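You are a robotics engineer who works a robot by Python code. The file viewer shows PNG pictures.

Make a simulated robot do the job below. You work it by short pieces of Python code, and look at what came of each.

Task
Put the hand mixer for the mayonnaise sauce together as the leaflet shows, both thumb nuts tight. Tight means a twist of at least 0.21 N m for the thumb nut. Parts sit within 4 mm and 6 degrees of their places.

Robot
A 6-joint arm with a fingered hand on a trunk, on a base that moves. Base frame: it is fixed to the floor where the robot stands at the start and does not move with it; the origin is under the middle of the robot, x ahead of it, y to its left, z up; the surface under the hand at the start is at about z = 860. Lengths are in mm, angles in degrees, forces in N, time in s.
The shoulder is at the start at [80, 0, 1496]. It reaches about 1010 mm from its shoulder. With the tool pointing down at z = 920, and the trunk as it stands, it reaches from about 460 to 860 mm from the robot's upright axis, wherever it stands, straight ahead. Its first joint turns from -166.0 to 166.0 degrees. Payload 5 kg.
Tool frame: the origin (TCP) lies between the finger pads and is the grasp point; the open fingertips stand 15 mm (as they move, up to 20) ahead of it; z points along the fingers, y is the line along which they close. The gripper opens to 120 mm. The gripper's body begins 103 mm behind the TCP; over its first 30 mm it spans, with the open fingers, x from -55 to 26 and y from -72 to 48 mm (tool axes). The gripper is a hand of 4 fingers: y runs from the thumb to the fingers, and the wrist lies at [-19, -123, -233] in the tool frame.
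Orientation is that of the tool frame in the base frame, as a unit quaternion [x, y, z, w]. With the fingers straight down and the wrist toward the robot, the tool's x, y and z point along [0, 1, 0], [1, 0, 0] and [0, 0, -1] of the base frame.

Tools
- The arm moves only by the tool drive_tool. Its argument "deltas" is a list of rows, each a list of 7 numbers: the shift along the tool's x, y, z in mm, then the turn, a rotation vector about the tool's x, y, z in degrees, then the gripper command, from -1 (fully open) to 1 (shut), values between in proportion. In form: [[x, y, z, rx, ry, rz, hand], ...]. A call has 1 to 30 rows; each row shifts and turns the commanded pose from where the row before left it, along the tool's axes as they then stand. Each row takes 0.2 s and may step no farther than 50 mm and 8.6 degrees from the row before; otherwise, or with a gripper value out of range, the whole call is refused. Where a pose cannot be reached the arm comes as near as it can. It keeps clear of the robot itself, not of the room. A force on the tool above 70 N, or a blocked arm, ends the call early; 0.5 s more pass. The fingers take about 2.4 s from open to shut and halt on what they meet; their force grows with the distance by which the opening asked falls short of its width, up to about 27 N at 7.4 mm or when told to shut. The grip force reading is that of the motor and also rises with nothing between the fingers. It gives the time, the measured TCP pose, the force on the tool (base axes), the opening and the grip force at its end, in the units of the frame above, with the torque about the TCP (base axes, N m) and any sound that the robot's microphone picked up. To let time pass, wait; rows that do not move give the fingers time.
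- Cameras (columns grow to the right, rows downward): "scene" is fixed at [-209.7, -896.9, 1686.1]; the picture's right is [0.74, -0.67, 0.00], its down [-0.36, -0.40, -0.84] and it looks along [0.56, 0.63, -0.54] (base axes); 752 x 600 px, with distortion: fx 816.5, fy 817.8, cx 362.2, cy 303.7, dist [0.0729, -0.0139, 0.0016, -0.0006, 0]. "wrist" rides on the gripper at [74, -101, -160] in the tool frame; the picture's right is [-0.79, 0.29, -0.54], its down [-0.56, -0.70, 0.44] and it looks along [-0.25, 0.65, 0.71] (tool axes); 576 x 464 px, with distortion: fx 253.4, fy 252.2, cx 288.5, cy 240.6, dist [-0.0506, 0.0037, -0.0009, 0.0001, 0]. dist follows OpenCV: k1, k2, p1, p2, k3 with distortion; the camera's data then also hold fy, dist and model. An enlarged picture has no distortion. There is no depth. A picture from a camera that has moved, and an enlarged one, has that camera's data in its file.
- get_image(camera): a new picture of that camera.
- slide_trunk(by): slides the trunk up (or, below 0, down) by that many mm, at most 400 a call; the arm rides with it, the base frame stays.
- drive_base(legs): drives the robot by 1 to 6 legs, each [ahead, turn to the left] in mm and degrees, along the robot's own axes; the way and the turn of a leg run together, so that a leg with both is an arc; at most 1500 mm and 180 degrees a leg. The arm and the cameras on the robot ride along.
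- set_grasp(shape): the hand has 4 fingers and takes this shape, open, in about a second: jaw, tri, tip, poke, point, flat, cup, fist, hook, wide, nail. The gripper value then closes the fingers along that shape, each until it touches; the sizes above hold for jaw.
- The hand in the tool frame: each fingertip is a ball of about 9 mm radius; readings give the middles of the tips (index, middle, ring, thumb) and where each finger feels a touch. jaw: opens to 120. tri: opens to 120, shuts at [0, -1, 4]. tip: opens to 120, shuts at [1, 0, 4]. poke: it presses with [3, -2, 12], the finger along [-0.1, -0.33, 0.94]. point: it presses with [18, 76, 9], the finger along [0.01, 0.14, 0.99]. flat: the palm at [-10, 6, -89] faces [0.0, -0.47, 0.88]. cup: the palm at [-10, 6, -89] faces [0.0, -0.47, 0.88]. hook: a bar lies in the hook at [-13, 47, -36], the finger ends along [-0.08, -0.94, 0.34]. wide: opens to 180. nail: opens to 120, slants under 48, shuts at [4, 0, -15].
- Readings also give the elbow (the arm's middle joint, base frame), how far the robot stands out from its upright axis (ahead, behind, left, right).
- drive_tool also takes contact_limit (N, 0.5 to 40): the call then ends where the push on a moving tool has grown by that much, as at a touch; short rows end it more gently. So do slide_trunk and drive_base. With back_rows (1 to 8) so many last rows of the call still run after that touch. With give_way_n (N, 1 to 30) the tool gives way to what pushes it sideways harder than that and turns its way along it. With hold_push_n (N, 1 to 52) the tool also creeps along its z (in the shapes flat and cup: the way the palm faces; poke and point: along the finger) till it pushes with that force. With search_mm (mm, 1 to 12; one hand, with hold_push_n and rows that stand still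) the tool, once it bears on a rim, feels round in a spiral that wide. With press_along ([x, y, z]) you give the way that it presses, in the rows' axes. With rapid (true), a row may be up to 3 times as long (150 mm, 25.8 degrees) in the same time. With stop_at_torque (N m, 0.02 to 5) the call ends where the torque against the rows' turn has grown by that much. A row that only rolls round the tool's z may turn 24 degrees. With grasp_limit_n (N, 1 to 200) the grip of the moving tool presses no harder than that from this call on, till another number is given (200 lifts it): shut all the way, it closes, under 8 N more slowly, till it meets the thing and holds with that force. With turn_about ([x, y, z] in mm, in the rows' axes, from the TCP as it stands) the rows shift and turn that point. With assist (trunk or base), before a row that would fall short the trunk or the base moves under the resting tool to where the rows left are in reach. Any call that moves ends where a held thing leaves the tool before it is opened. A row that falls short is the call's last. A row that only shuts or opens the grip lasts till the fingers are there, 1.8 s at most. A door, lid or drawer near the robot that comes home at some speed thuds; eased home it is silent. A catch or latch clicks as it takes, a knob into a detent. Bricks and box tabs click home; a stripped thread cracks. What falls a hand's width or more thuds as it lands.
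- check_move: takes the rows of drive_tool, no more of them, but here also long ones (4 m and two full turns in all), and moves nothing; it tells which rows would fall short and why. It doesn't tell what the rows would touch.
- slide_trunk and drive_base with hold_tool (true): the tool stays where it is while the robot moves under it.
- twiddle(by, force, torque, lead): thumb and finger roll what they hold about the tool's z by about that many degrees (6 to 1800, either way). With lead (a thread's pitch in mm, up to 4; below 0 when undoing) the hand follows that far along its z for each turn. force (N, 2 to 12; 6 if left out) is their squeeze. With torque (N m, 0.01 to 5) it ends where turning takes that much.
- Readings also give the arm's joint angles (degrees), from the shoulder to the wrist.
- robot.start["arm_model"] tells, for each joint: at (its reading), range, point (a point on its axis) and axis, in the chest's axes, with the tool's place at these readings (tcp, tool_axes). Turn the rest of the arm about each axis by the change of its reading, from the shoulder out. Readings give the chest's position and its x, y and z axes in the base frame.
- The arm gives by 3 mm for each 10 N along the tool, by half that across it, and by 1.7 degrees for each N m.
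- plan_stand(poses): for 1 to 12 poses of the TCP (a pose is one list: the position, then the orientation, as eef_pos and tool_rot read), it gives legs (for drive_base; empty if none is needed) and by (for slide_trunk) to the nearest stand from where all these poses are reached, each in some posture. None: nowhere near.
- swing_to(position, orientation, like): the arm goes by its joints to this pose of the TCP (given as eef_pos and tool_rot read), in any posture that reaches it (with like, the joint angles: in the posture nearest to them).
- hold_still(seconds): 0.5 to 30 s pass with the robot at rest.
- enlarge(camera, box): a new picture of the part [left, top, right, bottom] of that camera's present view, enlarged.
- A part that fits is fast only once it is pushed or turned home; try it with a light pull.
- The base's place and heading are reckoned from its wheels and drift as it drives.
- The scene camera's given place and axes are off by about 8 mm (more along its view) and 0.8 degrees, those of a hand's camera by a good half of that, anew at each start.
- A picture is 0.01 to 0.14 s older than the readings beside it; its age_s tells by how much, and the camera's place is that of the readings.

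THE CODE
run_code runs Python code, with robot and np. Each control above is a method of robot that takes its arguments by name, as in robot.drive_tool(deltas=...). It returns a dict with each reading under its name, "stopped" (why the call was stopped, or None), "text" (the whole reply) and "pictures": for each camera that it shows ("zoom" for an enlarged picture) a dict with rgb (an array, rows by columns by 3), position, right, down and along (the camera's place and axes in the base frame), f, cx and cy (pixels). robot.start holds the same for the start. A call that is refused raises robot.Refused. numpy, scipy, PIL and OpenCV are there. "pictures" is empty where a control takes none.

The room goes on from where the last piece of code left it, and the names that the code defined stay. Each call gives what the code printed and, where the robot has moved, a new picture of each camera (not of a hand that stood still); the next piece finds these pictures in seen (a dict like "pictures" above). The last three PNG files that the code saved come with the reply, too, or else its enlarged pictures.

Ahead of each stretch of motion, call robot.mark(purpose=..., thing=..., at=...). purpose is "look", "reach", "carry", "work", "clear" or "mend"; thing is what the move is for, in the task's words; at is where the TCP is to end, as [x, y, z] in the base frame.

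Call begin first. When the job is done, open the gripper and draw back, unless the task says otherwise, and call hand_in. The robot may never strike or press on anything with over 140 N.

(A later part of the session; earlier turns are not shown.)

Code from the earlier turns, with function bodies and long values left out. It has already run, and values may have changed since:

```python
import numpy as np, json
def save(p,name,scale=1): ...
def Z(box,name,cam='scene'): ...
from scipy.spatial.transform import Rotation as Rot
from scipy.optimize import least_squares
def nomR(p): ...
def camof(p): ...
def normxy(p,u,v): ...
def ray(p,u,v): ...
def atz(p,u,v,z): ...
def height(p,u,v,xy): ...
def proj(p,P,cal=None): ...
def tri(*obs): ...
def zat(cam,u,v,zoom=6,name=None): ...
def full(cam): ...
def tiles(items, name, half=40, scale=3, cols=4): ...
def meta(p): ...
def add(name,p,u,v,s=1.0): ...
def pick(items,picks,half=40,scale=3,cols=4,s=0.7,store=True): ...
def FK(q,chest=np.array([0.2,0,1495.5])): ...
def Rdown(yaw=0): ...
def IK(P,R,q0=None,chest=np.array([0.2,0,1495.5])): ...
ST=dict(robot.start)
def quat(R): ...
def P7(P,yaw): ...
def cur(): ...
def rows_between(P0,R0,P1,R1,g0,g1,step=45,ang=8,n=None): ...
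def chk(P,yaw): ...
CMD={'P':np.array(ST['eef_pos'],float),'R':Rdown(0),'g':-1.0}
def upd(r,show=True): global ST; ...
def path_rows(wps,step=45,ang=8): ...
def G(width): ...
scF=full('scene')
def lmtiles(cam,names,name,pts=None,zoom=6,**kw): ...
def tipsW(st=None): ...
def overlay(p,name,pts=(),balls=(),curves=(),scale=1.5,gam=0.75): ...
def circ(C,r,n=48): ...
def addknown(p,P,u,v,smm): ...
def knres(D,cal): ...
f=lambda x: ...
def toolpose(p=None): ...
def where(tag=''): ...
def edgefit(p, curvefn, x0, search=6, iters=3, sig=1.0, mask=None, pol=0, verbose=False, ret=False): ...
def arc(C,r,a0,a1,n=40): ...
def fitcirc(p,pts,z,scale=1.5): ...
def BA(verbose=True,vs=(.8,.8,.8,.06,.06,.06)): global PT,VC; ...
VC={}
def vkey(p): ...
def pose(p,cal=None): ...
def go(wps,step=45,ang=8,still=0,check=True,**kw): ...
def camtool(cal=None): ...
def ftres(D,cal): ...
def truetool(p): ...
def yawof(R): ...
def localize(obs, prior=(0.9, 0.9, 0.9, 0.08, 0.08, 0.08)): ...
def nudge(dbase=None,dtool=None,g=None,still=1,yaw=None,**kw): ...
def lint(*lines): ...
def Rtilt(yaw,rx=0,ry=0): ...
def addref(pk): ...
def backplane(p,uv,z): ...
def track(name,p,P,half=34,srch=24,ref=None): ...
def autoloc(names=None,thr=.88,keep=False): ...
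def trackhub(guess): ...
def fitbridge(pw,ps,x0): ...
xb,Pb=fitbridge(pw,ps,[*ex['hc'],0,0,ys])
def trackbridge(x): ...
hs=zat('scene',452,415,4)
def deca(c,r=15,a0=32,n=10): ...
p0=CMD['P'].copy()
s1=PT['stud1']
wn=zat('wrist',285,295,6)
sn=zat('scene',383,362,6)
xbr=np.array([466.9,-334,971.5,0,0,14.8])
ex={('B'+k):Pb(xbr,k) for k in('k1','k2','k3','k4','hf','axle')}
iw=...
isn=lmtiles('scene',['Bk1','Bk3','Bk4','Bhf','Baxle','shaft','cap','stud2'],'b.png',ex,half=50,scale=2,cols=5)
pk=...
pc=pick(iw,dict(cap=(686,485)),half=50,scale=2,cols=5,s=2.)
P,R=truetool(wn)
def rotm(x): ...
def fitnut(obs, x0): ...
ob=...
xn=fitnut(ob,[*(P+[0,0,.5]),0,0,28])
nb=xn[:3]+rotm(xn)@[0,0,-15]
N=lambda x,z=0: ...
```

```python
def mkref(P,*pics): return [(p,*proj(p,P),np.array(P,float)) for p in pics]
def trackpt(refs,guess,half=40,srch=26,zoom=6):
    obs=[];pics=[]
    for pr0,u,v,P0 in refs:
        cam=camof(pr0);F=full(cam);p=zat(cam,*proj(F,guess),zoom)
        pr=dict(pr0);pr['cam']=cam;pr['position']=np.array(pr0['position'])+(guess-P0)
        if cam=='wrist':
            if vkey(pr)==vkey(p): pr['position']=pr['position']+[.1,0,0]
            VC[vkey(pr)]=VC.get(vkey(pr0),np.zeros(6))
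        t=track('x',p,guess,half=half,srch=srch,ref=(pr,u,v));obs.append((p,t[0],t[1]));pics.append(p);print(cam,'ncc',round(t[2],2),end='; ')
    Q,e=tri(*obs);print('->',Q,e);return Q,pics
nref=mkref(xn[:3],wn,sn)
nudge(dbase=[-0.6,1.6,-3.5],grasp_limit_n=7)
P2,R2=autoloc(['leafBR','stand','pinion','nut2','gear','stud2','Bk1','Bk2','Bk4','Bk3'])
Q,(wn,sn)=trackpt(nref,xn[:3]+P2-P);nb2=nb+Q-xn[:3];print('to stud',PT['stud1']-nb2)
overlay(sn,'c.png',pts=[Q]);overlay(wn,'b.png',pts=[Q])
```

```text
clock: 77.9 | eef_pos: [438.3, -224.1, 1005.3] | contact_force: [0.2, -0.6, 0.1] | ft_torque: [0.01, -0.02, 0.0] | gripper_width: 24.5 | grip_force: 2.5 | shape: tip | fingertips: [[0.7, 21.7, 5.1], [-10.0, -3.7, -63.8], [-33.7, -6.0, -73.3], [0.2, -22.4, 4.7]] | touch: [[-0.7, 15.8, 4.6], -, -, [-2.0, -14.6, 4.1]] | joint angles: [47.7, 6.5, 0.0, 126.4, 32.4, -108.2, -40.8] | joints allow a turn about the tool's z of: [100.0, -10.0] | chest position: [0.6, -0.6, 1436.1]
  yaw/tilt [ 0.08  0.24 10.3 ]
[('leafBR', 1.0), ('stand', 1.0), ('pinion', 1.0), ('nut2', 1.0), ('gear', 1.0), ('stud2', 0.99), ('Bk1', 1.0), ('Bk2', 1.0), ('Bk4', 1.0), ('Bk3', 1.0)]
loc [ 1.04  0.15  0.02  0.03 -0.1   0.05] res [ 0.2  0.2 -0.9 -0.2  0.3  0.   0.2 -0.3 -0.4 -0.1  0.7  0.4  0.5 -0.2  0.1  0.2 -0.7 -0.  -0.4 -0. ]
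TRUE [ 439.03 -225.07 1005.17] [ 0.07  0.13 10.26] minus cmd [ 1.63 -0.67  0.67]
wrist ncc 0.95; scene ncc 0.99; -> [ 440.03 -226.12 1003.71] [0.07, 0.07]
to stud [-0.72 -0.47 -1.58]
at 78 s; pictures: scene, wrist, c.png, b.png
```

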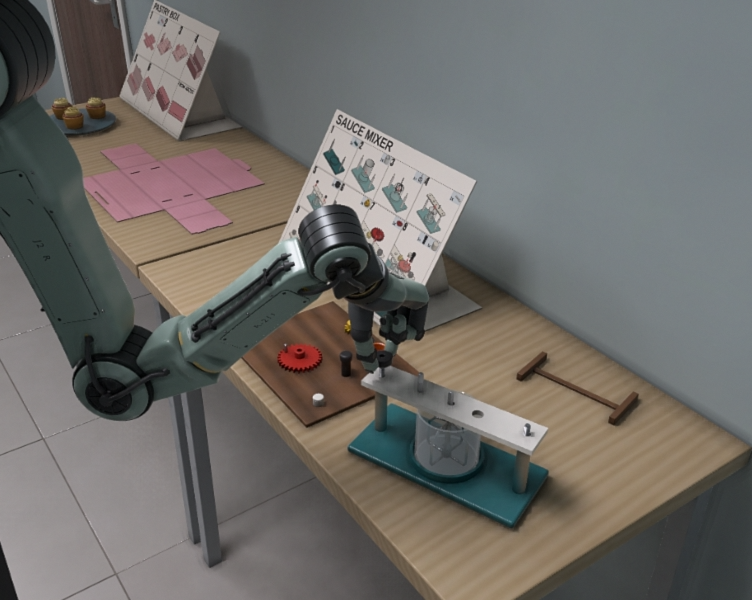

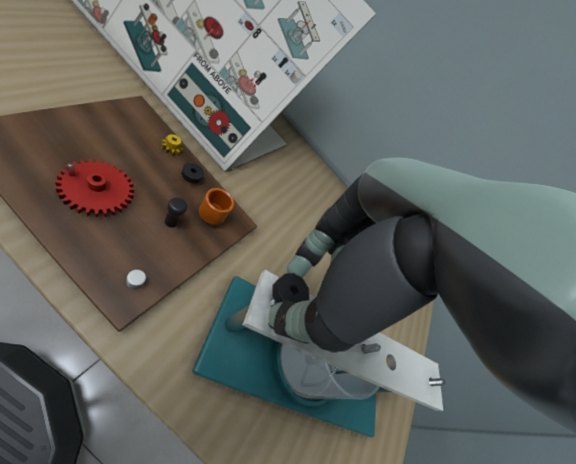

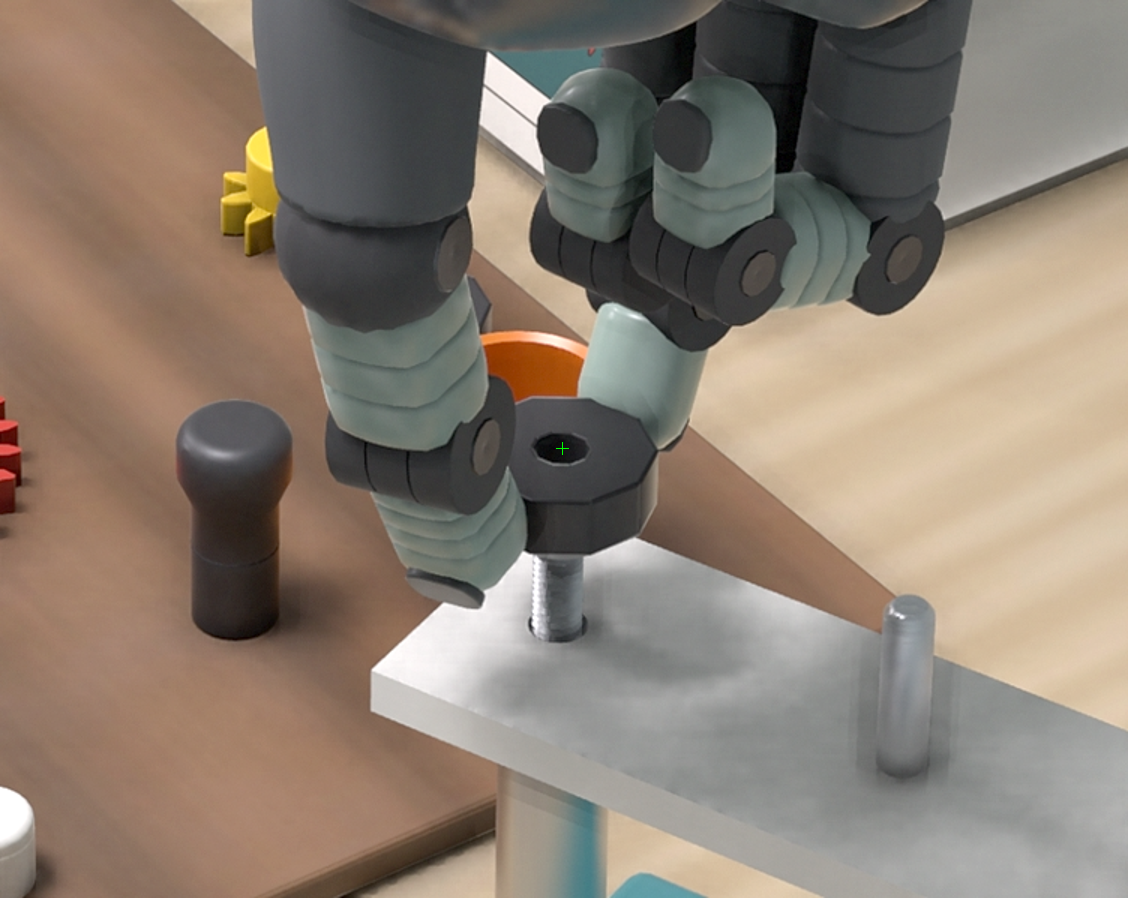

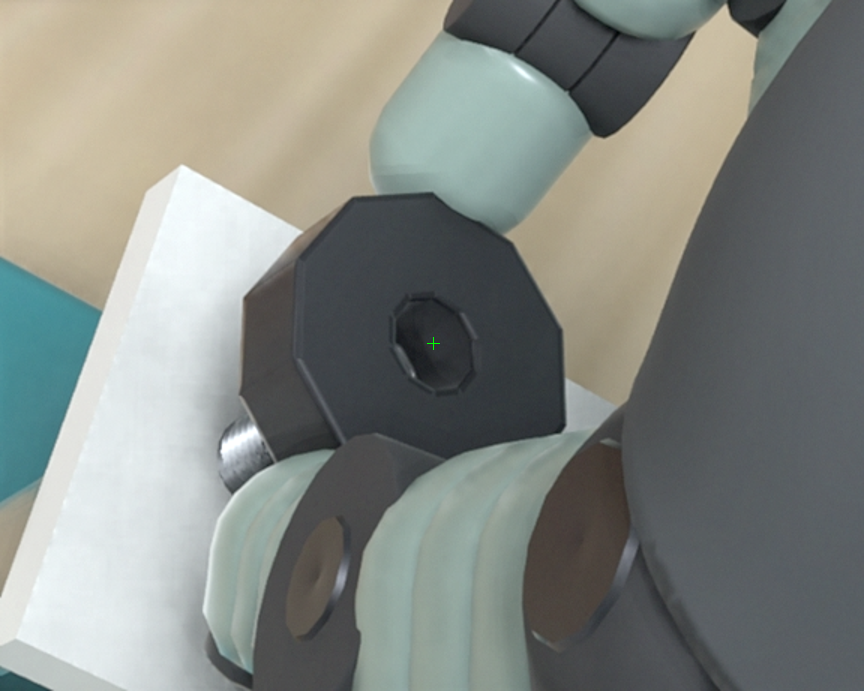

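```python
p0=CMD['P'].copy()
r=go([(p0+[-0.6,-0.4,-1],None),(p0+[-0.6,-0.4,-10],None,None,1.0)],contact_limit=2,check=False)
if r['stopped']: CMD['P']=np.array([p0[0]-.6,p0[1]-.4,r['eef_pos'][2]-.7])
P3,R3=autoloc(['leafBR','stand','pinion','nut2','gear','stud2','Bk1','Bk2','Bk4','Bk3'])
Q,(wn,sn)=trackpt(nref,xn[:3]+P3-P);nb2=nb+Q-xn[:3];print('to stud',PT['stud1']-nb2)
overlay(sn,'c.png',pts=[Q]);overlay(wn,'b.png',pts=[Q])
```

```text
clock: 80.2 | eef_pos: [438.8, -227.5, 995.2] | contact_force: [1.0, -0.4, -0.3] | ft_torque: [-0.02, -0.01, -0.03] | gripper_width: 24.4 | grip_force: 3.1 | shape: tip | fingertips: [[0.7, 21.7, 5.1], [-11.3, -5.7, -63.9], [-32.9, -7.0, -73.6], [0.2, -22.4, 4.7]] | touch: [[-1.7, 15.8, 4.3], -, -, [-2.2, -14.6, 3.7]] | joint angles: [47.9, 5.6, 0.0, 125.4, 32.2, -106.7, -42.0] | joints allow a turn about the tool's z of: [100.0, -20.0] | chest position: [0.7, -0.8, 1436.1]
  yaw/tilt [-0.08  0.08 10.3 ]
[('leafBR', 1.0), ('stand', 0.99), ('pinion', 0.99), ('nut2', 1.0), ('gear', 1.0), ('stud2', 0.94), ('Bk1', 0.99), ('Bk2', 0.99), ('Bk4', 1.0), ('Bk3', 1.0)]
loc [ 0.67  0.24 -0.85  0.03 -0.04  0.01] res [ 0.5  0.3 -0.  -0.8 -0.2  0.1  0.   0.3 -0.7 -0.   1.4  0.3  0.6 -1.  -0.   0.6 -1.   0.1 -0.6  0. ]
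TRUE [ 438.72 -226.31  995.11] [ 0.05  0.11 10.3 ] minus cmd [ 1.92 -1.51  0.61]
wrist ncc 0.86; scene ncc 0.96; -> [ 439.59 -227.37  993.53] [0.17, 0.17]
to stud [-0.27  0.79  8.6 ]
at 80 s; pictures: scene, wrist, c.png, b.png
```

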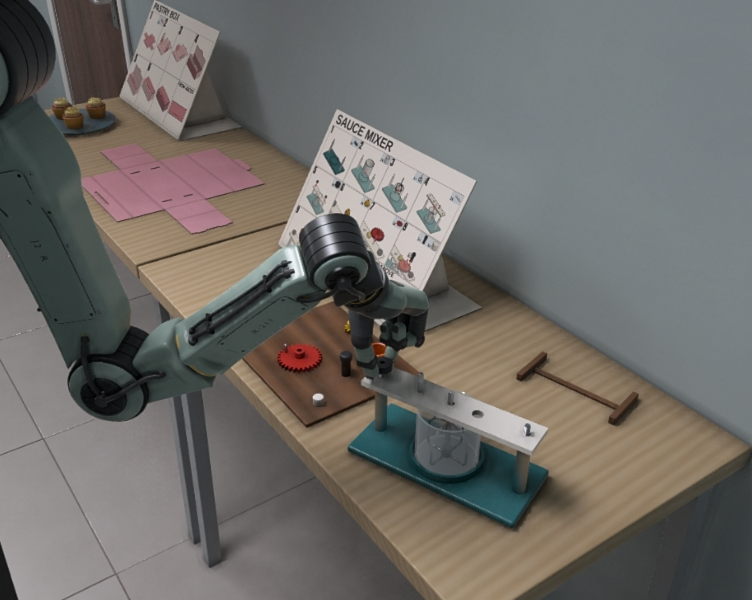

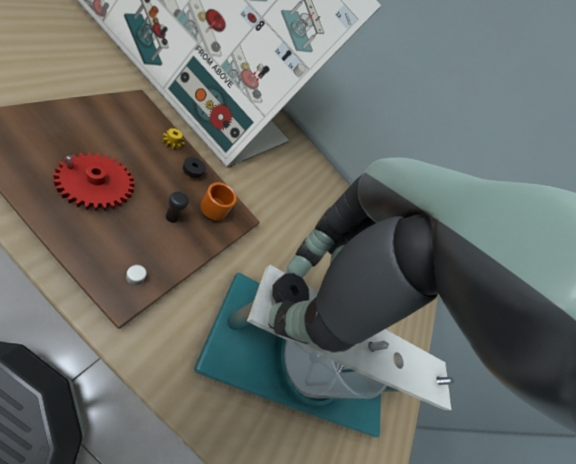

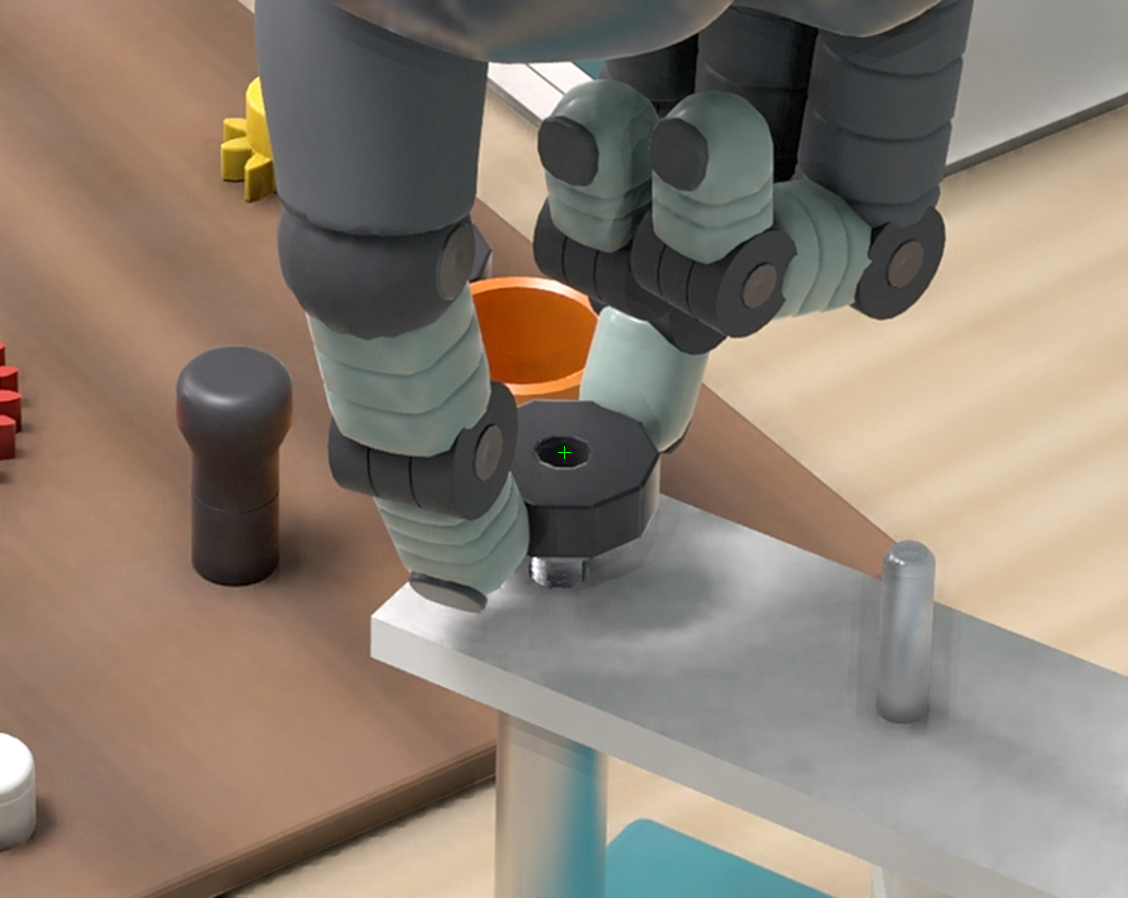

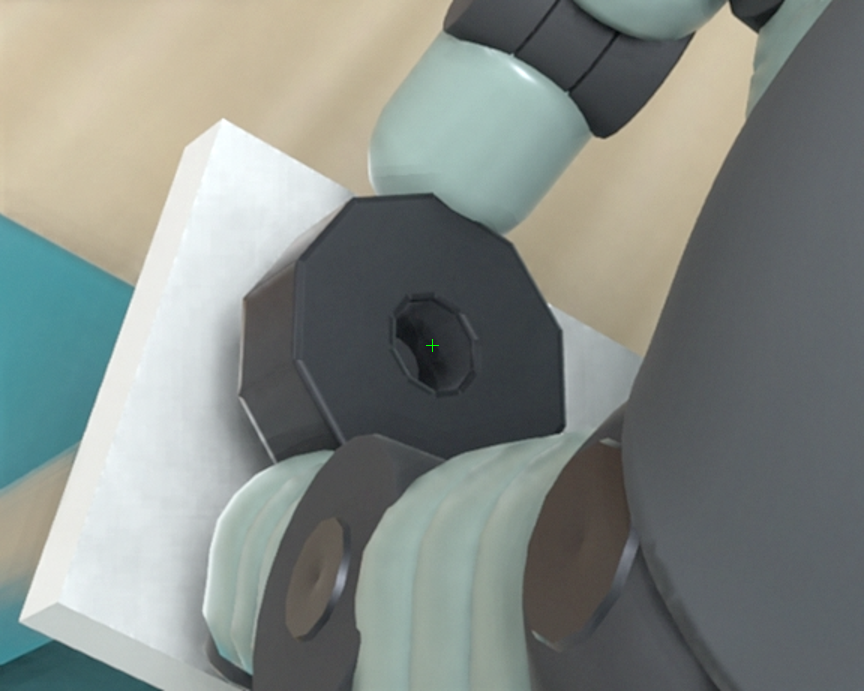

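```python
p0=CMD['P'].copy()
r=go([(p0+[0,0.3,-7],None,None,1.0)],contact_limit=2,check=False)
P3,R3=autoloc(['leafBR','stand','pinion','nut2','gear','stud2','Bk1','Bk2','Bk4','Bk3'])
Q,(wn,sn)=trackpt(nref,xn[:3]+P3-P);nb2=nb+Q-xn[:3];print('bottom',nb2)
overlay(sn,'c.png',pts=[Q]);overlay(wn,'b.png',pts=[Q])
```

```text
clock: 81.8 | eef_pos: [438.8, -226.1, 992.7] | contact_force: [-0.3, -0.3, 0.4] | ft_torque: [-0.01, -0.05, 0.03] | gripper_width: 24.6 | grip_force: 4.1 | shape: tip | fingertips: [[0.7, 21.7, 5.1], [-10.4, -3.7, -65.0], [-32.9, -7.0, -73.6], [0.2, -22.4, 4.7]] | touch: [[-0.6, 15.3, 4.7], -, -, [-0.5, -15.3, 3.2]] | joint angles: [47.9, 5.3, 0.0, 125.2, 32.1, -106.2, -42.3] | joints allow a turn about the tool's z of: [100.0, -20.0] | chest position: [0.5, -0.7, 1436.1] | stopped in row 5: the force on the tool changed by as much as was asked; the commanded pose now lies on the row's line, as far along as the tool got
  yaw/tilt [-0.08  0.08 10.3 ]
[('leafBR', 1.0), ('stand', 1.0), ('pinion', 0.99), ('nut2', 1.0), ('gear', 1.0), ('stud2', 0.92), ('Bk1', 0.98), ('Bk2', 0.99), ('Bk4', 1.0), ('Bk3', 1.0)]
loc [ 1.16 -0.52 -1.21 -0.05 -0.06  0.02] res [ 0.5  0.6 -1.  -0.6 -0.2 -0.   0.3 -0.2 -0.6  0.3  2.   0.4  1.  -1.8 -0.3  0.5 -0.9  0.3 -0.9  0.6]
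TRUE [ 438.49 -226.08  992.29] [ 0.04  0.04 10.27] minus cmd [ 1.69 -1.36 -0.46]
wrist ncc 0.64; scene ncc 0.97; -> [ 439.   -226.98  991.38] [0.08, 0.08]
bottom [ 438.71 -227.31  976.39]
at 82 s; pictures: scene, wrist, c.png, b.png
```

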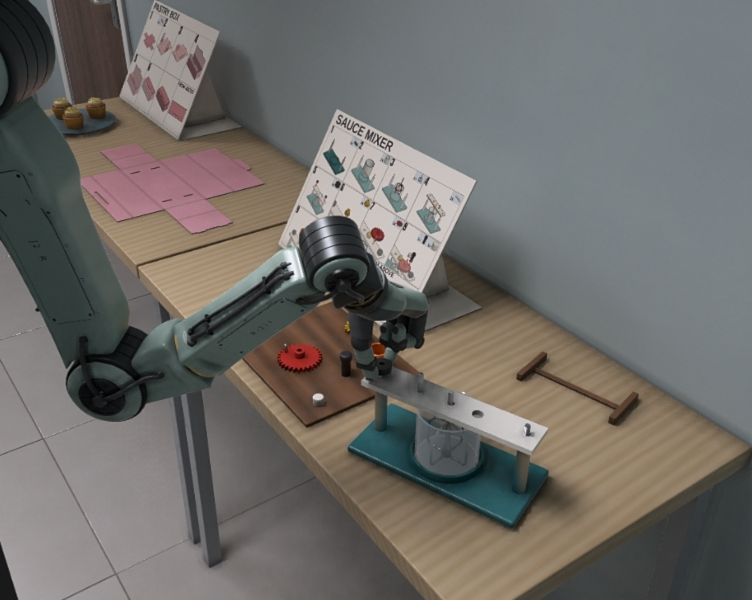

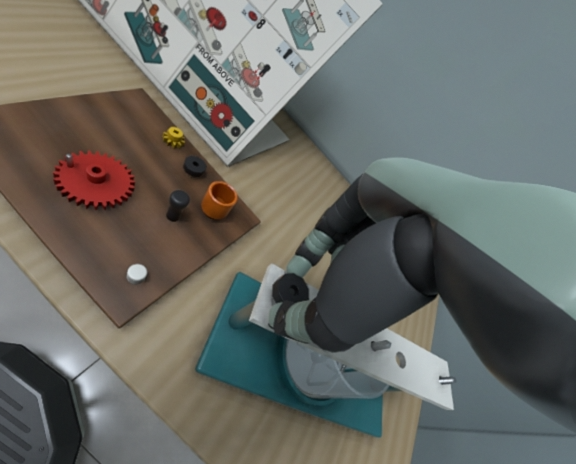

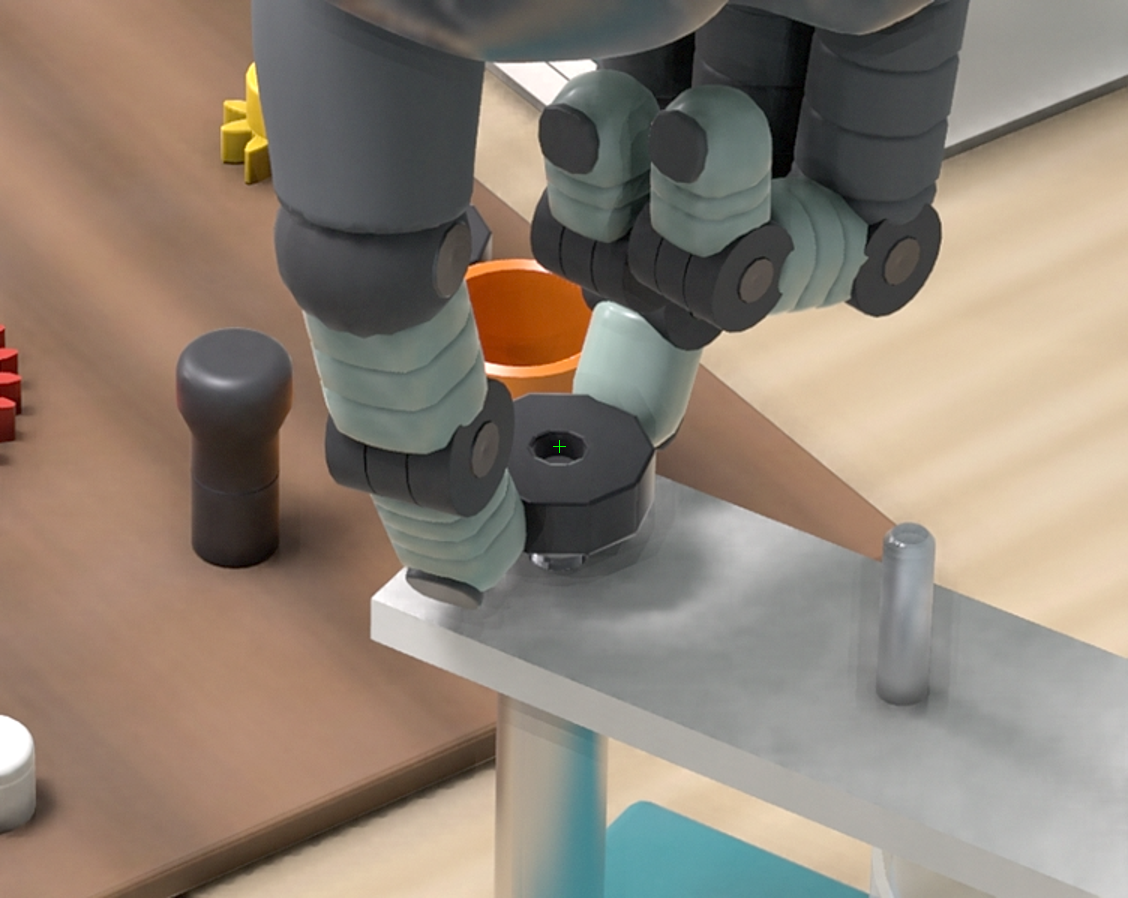

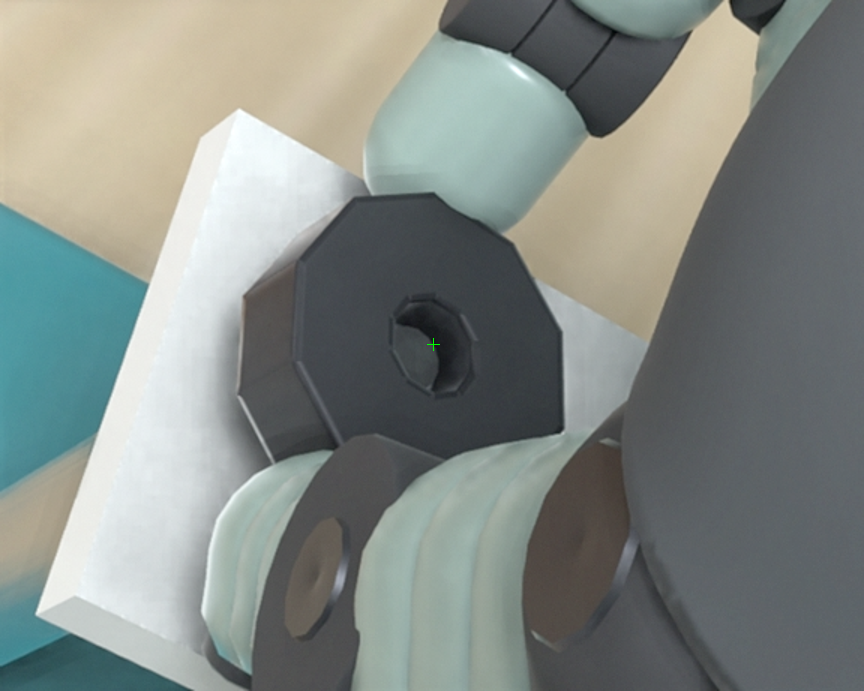

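```python
robot.mark(purpose='work',thing='thumb nut',at=[439,-227,987.5])
r=robot.twiddle(by=540,force=6,torque=0.28,lead=1.25);upd(r)
LMs=['leafBR','stand','pinion','nut2','gear','stud2','Bk1','Bk2','Bk4','Bk3']
P3,R3=autoloc(LMs)
wn=zat('wrist',285,295,6);sn=zat('scene',383,368,6)
overlay(sn,'c.png',pts=[[*PT['stud1'][:2],z] for z in(991.3,989.4)]);overlay(wn,'b.png',pts=[[*PT['stud1'][:2],z] for z in(991.3,989.4)])
```

```text
clock: 112.0 | eef_pos: [438.7, -226.7, 990.4] | contact_force: [0.1, 0.0, -0.7] | ft_torque: [-0.02, 0.01, -0.02] | gripper_width: 26.7 | grip_force: 0.1 | shape: tip | fingertips: [[9.1, 24.6, 4.8], [-11.1, -2.6, -55.7], [-33.8, -6.9, -64.9], [-8.0, -24.8, 3.9]] | joint angles: [47.9, 5.1, 0.0, 125.2, 31.9, -105.8, -42.1] | chest position: [0.6, -0.8, 1436.1] | fingers rolled: 541.0 | strokes: 15
  yaw/tilt [0.   0.16 9.98]
[('leafBR', 0.99), ('stand', 1.0), ('pinion', 0.99), ('nut2', 1.0), ('gear', 1.0), ('stud2', 0.91), ('Bk1', 0.99), ('Bk2', 0.98), ('Bk4', 1.0), ('Bk3', 1.0)]
loc [ 0.5  -0.21  0.06  0.01  0.03  0.01] res [ 0.1 -0.1  2.7 -2.4  1.  -2.3  2.3 -1.5 -1.7 -1.4 13.5  6.8  8.7  4.6  7.8  3.2 10.4  7.4 10.2  5.7]
TRUE [ 439.27 -226.25  989.61] [0.05 0.03 9.81] minus cmd [ 2.47 -1.53 -3.15]
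at 112 s; pictures: scene, wrist, c.png, b.png
```

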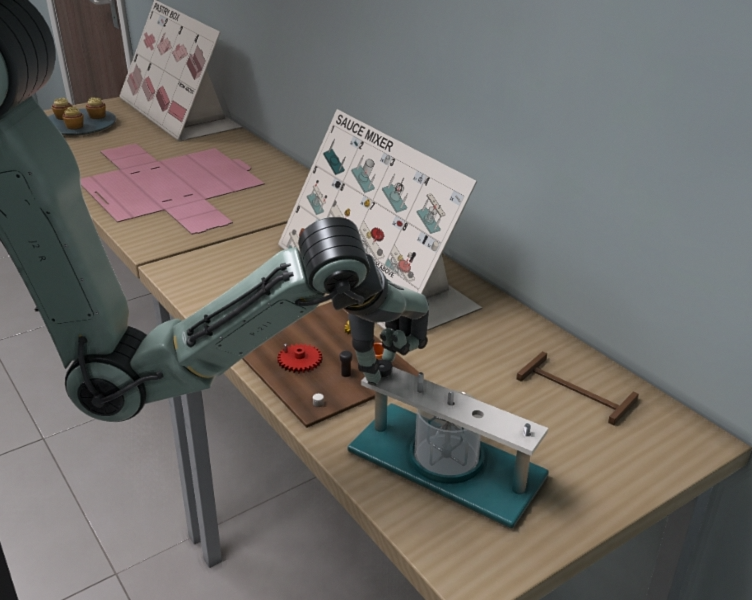

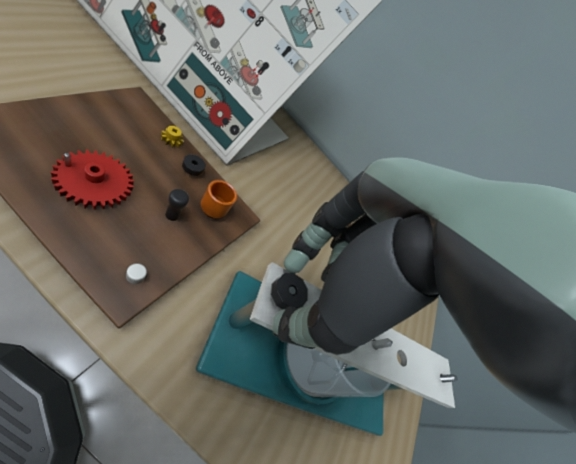

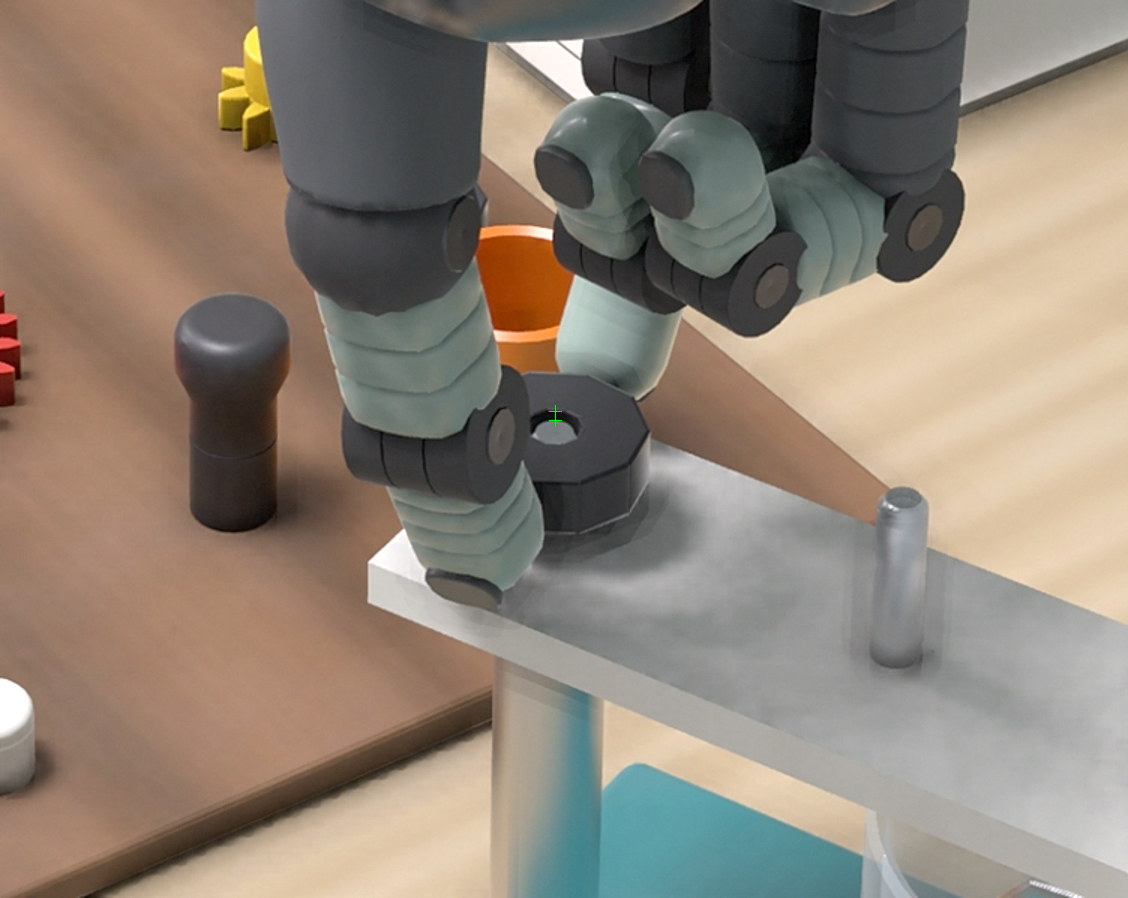

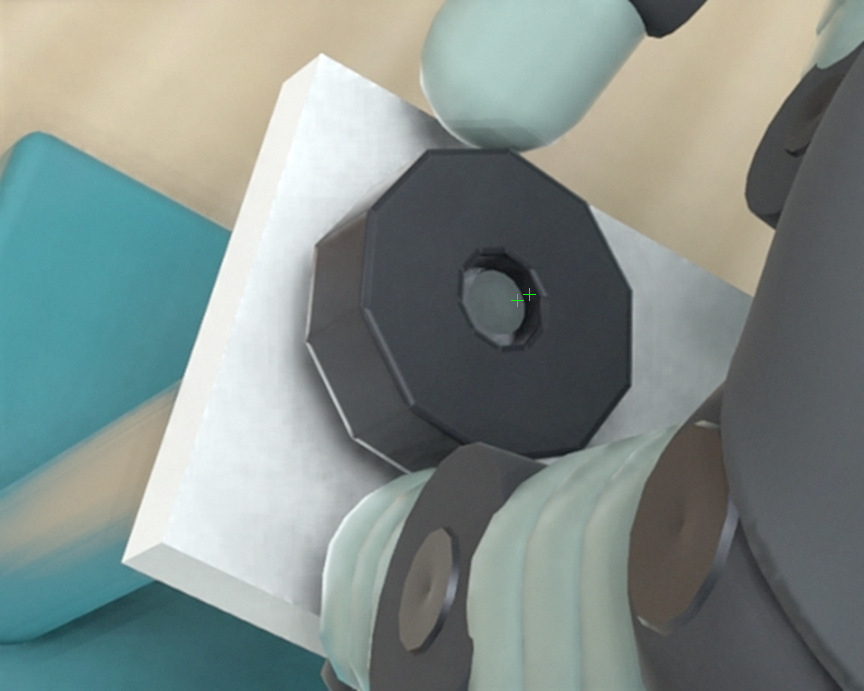

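```python
Q=height(sn,f(554),f(427),PT['stud1']);print(Q)
r=robot.twiddle(by=720,force=6,torque=0.30,lead=2.0);upd(r)
wn=zat('wrist',285,295,6);sn=zat('scene',383,368,6)
overlay(sn,'c.png',pts=[[*PT['stud1'][:2],z] for z in(986.2,)]+[PT['Bk1']]);overlay(wn,'b.png')
```

```text
[ 438.92 -226.8   988.18]
clock: 173.2 | eef_pos: [436.2, -224.5, 985.9] | contact_force: [0.1, 0.6, 0.7] | mean force: [0.49, -0.02, -0.12] | ft_torque: [-0.02, 0.01, -0.02] | gripper_width: 30.1 | grip_force: 0.1 | shape: tip | fingertips: [[0.8, 26.5, 5.1], [-10.6, -2.8, -66.7], [-32.6, -6.4, -74.6], [-0.6, -22.3, 3.0]] | joint angles: [34.6, -3.5, 0.0, 134.3, -0.6, -93.5, 0.6] | chest position: [0.6, -0.8, 1436.1] | fingers rolled: 720.0 | strokes: 17
  yaw/tilt [ -0.16  -0.16 -35.49]
at 173 s; pictures: scene, wrist, c.png, b.png
```

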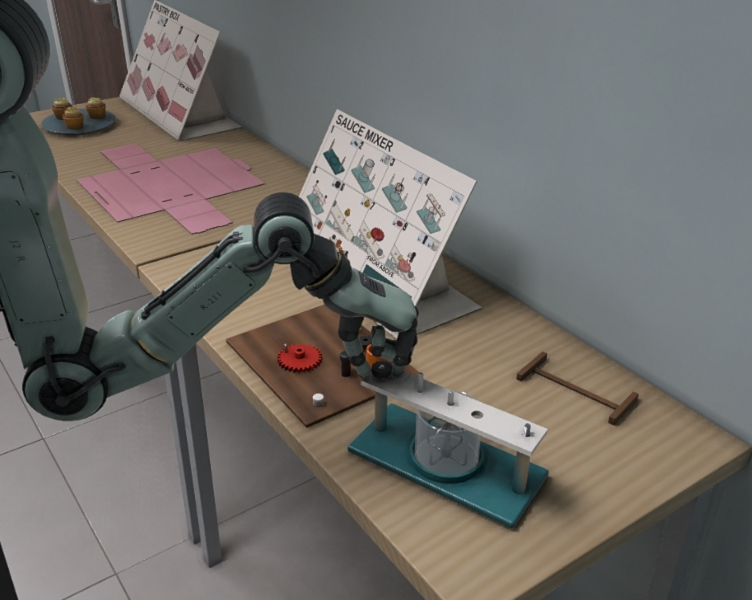

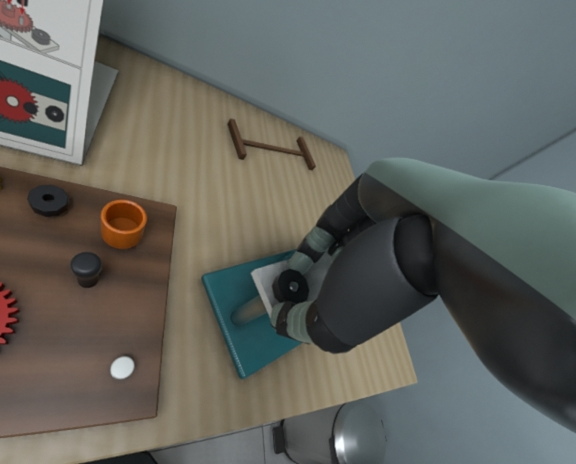

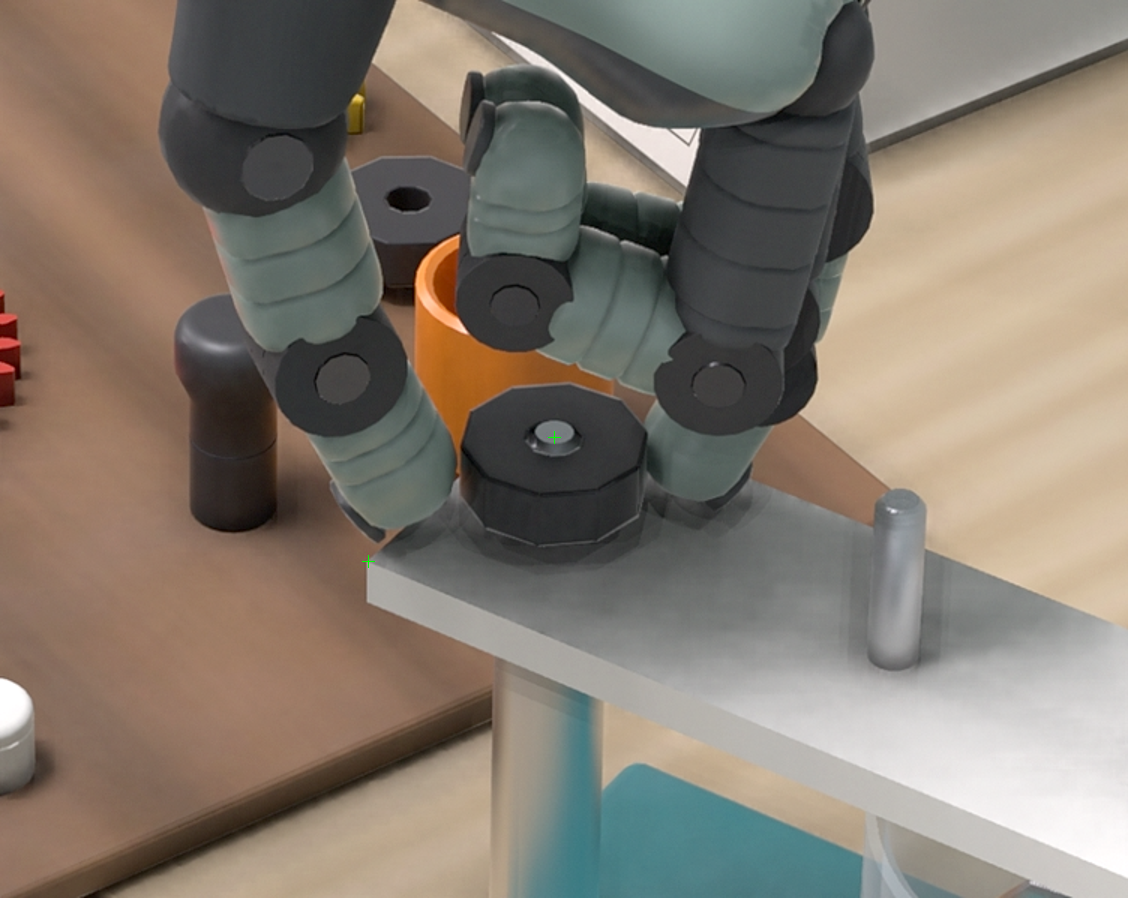

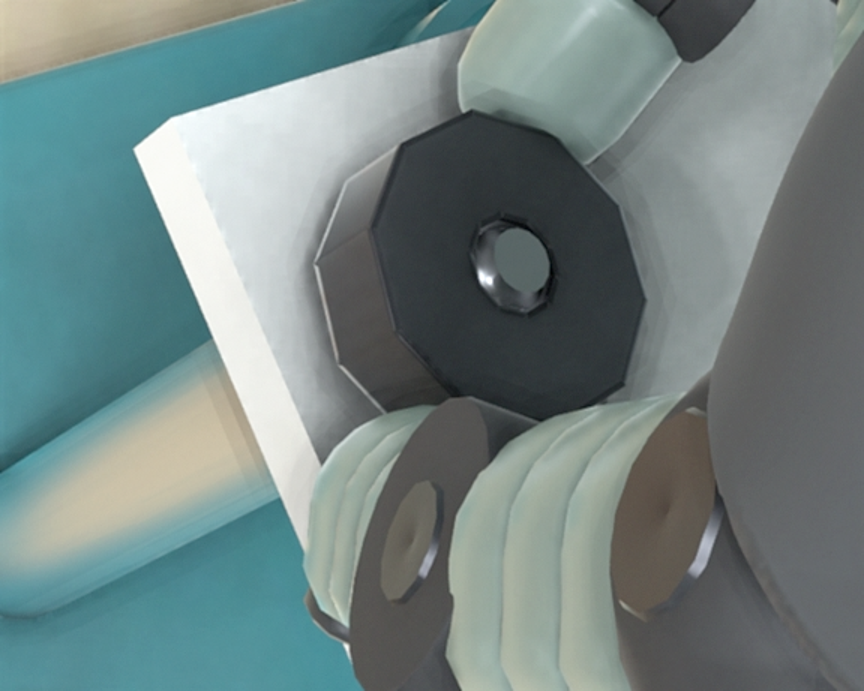

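```python
print(ST['text'])
P,R=autoloc(['leafBR','stand','nut2','Bk1','Bk2','cap','funnel'],thr=.7)
ob=[(wn,f(u),f(v),'t') for u,v in[(401,145),(472,111),(553,133),(620,206),(646,300),(624,384),(396,331),(372,229)]]
ob+=[(sn,f(u),f(v),'t') for u,v in[(473,406),(513,386),(567,383),(616,397),(645,429),(638,464),(597,491),(541,494),(490,477),(462,443)]]
xn=fitnut(ob,[439,-227,986.2,0,0,10]);print(R.T@(xn[:3]-P), (xn[5]-yawof(R)[2])%36)
print(chk(P,-70));print(chk(P,-90))
```

```text
clock: 173.2
eef_pos: [436.2, -224.5, 985.9]
tool_rot: [0.889, 0.458, 0.0, 0.002]
contact_force: [0.1, 0.6, 0.7]
mean force: [0.49, -0.02, -0.12]
ft_torque: [-0.02, 0.01, -0.02]
gripper_width: 30.1
grip_force: 0.1
shape: tip
fingertips: [[0.8, 26.5, 5.1], [-10.6, -2.8, -66.7], [-32.6, -6.4, -74.6], [-0.6, -22.3, 3.0]]
joint angles: [34.6, -3.5, 0.0, 134.3, -0.6, -93.5, 0.6]
elbow: [91.3, -6.4, 1026.3]
trunk travel left (down, up): [-715.0, 125.0]
robot x, y, heading: [4.7, -0.3, 0.0]
stands out: [490.0, 296.0, 338.0, 338.0]
chest position: [0.6, -0.8, 1436.1]
chest axes: [[1.0, 0.0, 0.0], [0.0, 1.0, 0.0], [0.0, 0.0, 1.0]]
fingers rolled: 720.0
strokes: 17
[('leafBR', 0.94), ('stand', 0.99), ('nut2', 0.96), ('cap', 0.94)]
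loc [ 0.41 -0.53  1.56  0.17 -0.04 -0.67] res [-2.2  1.2  7.9 -0.2 -6.6  0.5  4.  -1.3]
TRUE [ 438.74 -226.14  986.4 ] [ -0.41  -0.19 -35.06] minus cmd [ 1.94 -1.42 -6.36]
nut [ 441.25 -227.57  986.05    0.35   -0.19    2.29] rms 5.11
[0.28 2.87 0.36] 1.3483416074189094
every row is in reach
fingertips at the last pose, as now bent (base frame): [[449.0, -251.0, 983.0], [427.0, -228.0, 1055.0], [405.0, -232.0, 1063.0], [430.0, -206.0, 985.0]]
every row is in reach
fingertips at the last pose, as now bent (base frame): [[440.0, -253.0, 983.0], [428.0, -224.0, 1055.0], [405.0, -221.0, 1063.0], [438.0, -205.0, 985.0]]
at 173 s; pictures: scene, wrist, 582_zoom.png, 583_zoom.png, 584_zoom.png
```

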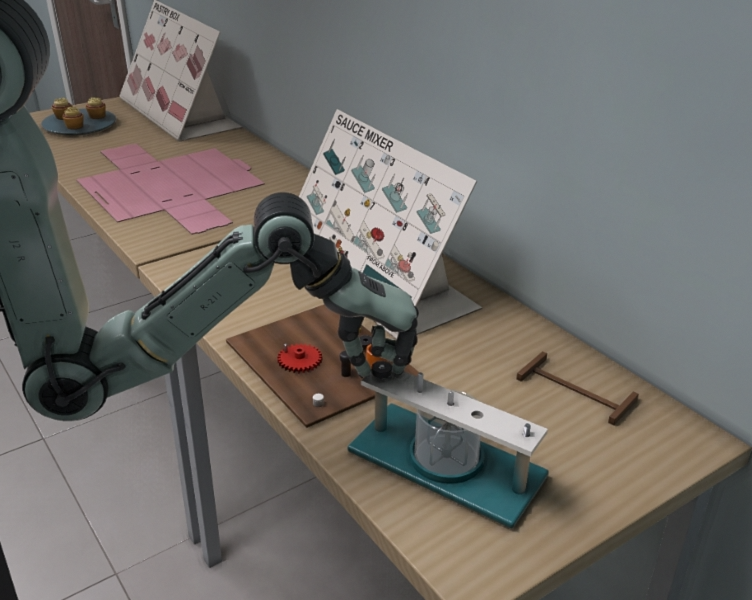

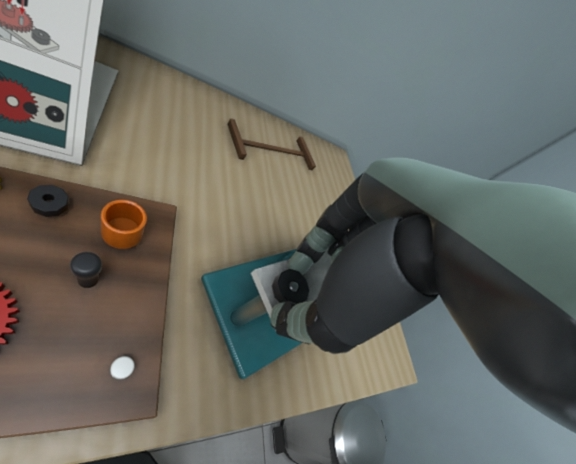

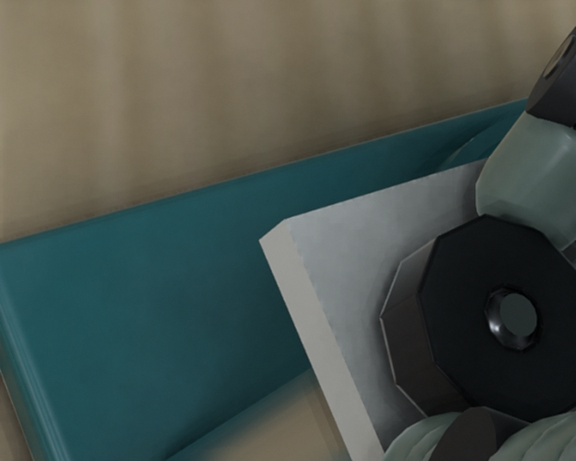

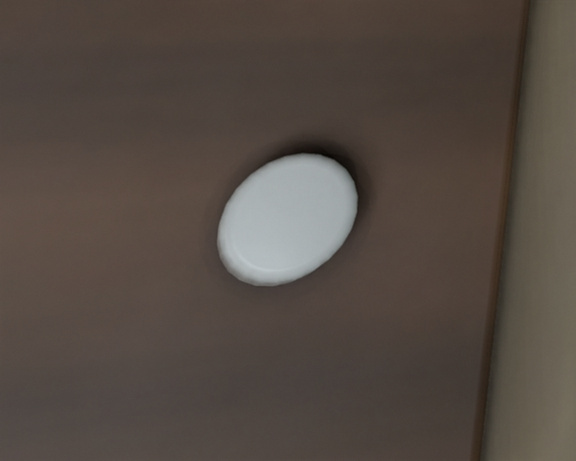

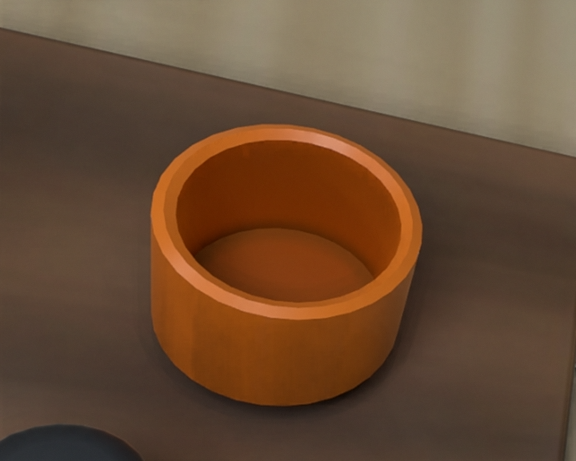

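```python
def sync(P=None):
    CMD['P']=np.array(ST['eef_pos'],float) if P is None else np.array(P,float);CMD['R']=Rdown(yawof(Rot.from_quat(ST['tool_rot']).as_matrix())[2])
sync([436.6,-224.8,986]);CMD['g']=G(32)
go([((438.2,-226.2,987.3),-35.5,G(40)),((438.9,-226.8,987.3),-16,G(40))],still=1)
wn=zat('wrist',285,295,6);P,R=truetool(wn);print(P,R.T@(PT['stud1']-P));overlay(wn,'a.png',pts=[PT['stud1']])
r=robot.drive_tool(deltas=[[0,0,0,0,0,0,1.0]],grasp_limit_n=200);upd(r);CMD['g']=1.
sn=zat('scene',383,368,6);overlay(sn,'b.png')
r=robot.drive_tool(deltas=[[0,0,0,0,0,1.5,1.0]]*16,stop_at_torque=0.27);upd(r);sync()
sn=zat('scene',383,368,6);overlay(sn,'c.png')
```

```text
clock: 174.5 | eef_pos: [438.1, -226.3, 989.5] | contact_force: [0.1, -0.3, -0.1] | ft_torque: [0.01, 0.0, 0.05] | gripper_width: 40.2 | grip_force: 0.1 | shape: tip | fingertips: [[0.3, 29.3, 5.1], [-10.9, -4.9, -56.2], [-33.8, -9.1, -66.0], [-0.7, -29.9, 2.6]] | joint angles: [42.3, -1.0, 0.0, 131.8, 15.8, -96.1, -19.7] | joints allow a turn about the tool's z of: [80.0, -50.0] | chest position: [0.6, -0.8, 1436.1]
  yaw/tilt [  0.    -0.49 -15.85]
[ 438.4  -226.21  987.49] [-0.49  0.79  0.36]
clock: 175.8 | eef_pos: [438.3, -226.9, 988.2] | contact_force: [-0.3, -3.4, -0.6] | mean force: [0.41, -0.52, 0.19] | ft_torque: [0.03, -0.04, -0.17] | gripper_width: 26.5 | grip_force: 27.0 | shape: tip | fingertips: [[3.3, 21.3, 4.8], [-10.9, -5.3, -58.1], [-32.9, -7.4, -68.5], [1.3, -22.0, 3.4]] | touch: [[3.4, 14.1, 4.7], -, -, [-0.8, -14.5, 2.6]] | joint angles: [42.2, -0.9, 0.0, 131.7, 15.7, -96.1, -19.5] | joints allow a turn about the tool's z of: [80.0, -50.0] | chest position: [1.2, -1.2, 1436.0]
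  yaw/tilt [  0.    -0.49 -16.1 ]
clock: 177.6 | eef_pos: [442.6, -222.0, 988.6] | contact_force: [2.7, 4.9, 0.2] | ft_torque: [0.01, -0.03, 0.21] | gripper_width: 20.5 | grip_force: 27.3 | shape: tip | fingertips: [[3.2, 17.8, 4.3], [-11.6, -1.8, -70.2], [-33.0, -5.6, -78.7], [1.5, -20.1, 3.3]] | touch: [[0.0, 12.6, 4.8], -, -, [-0.3, -14.4, 3.1]] | joint angles: [39.3, -2.0, 0.0, 132.7, 10.6, -94.6, -12.5] | joints allow a turn about the tool's z of: [70.0, -50.0] | chest position: [1.0, 1.3, 1436.4] | stopped in row 7: the torque grew by the amount asked; the commanded pose is now the measured one
  yaw/tilt [  0.33  -0.65 -22.43]
at 178 s; pictures: scene, wrist, a.png, b.png, c.png
```

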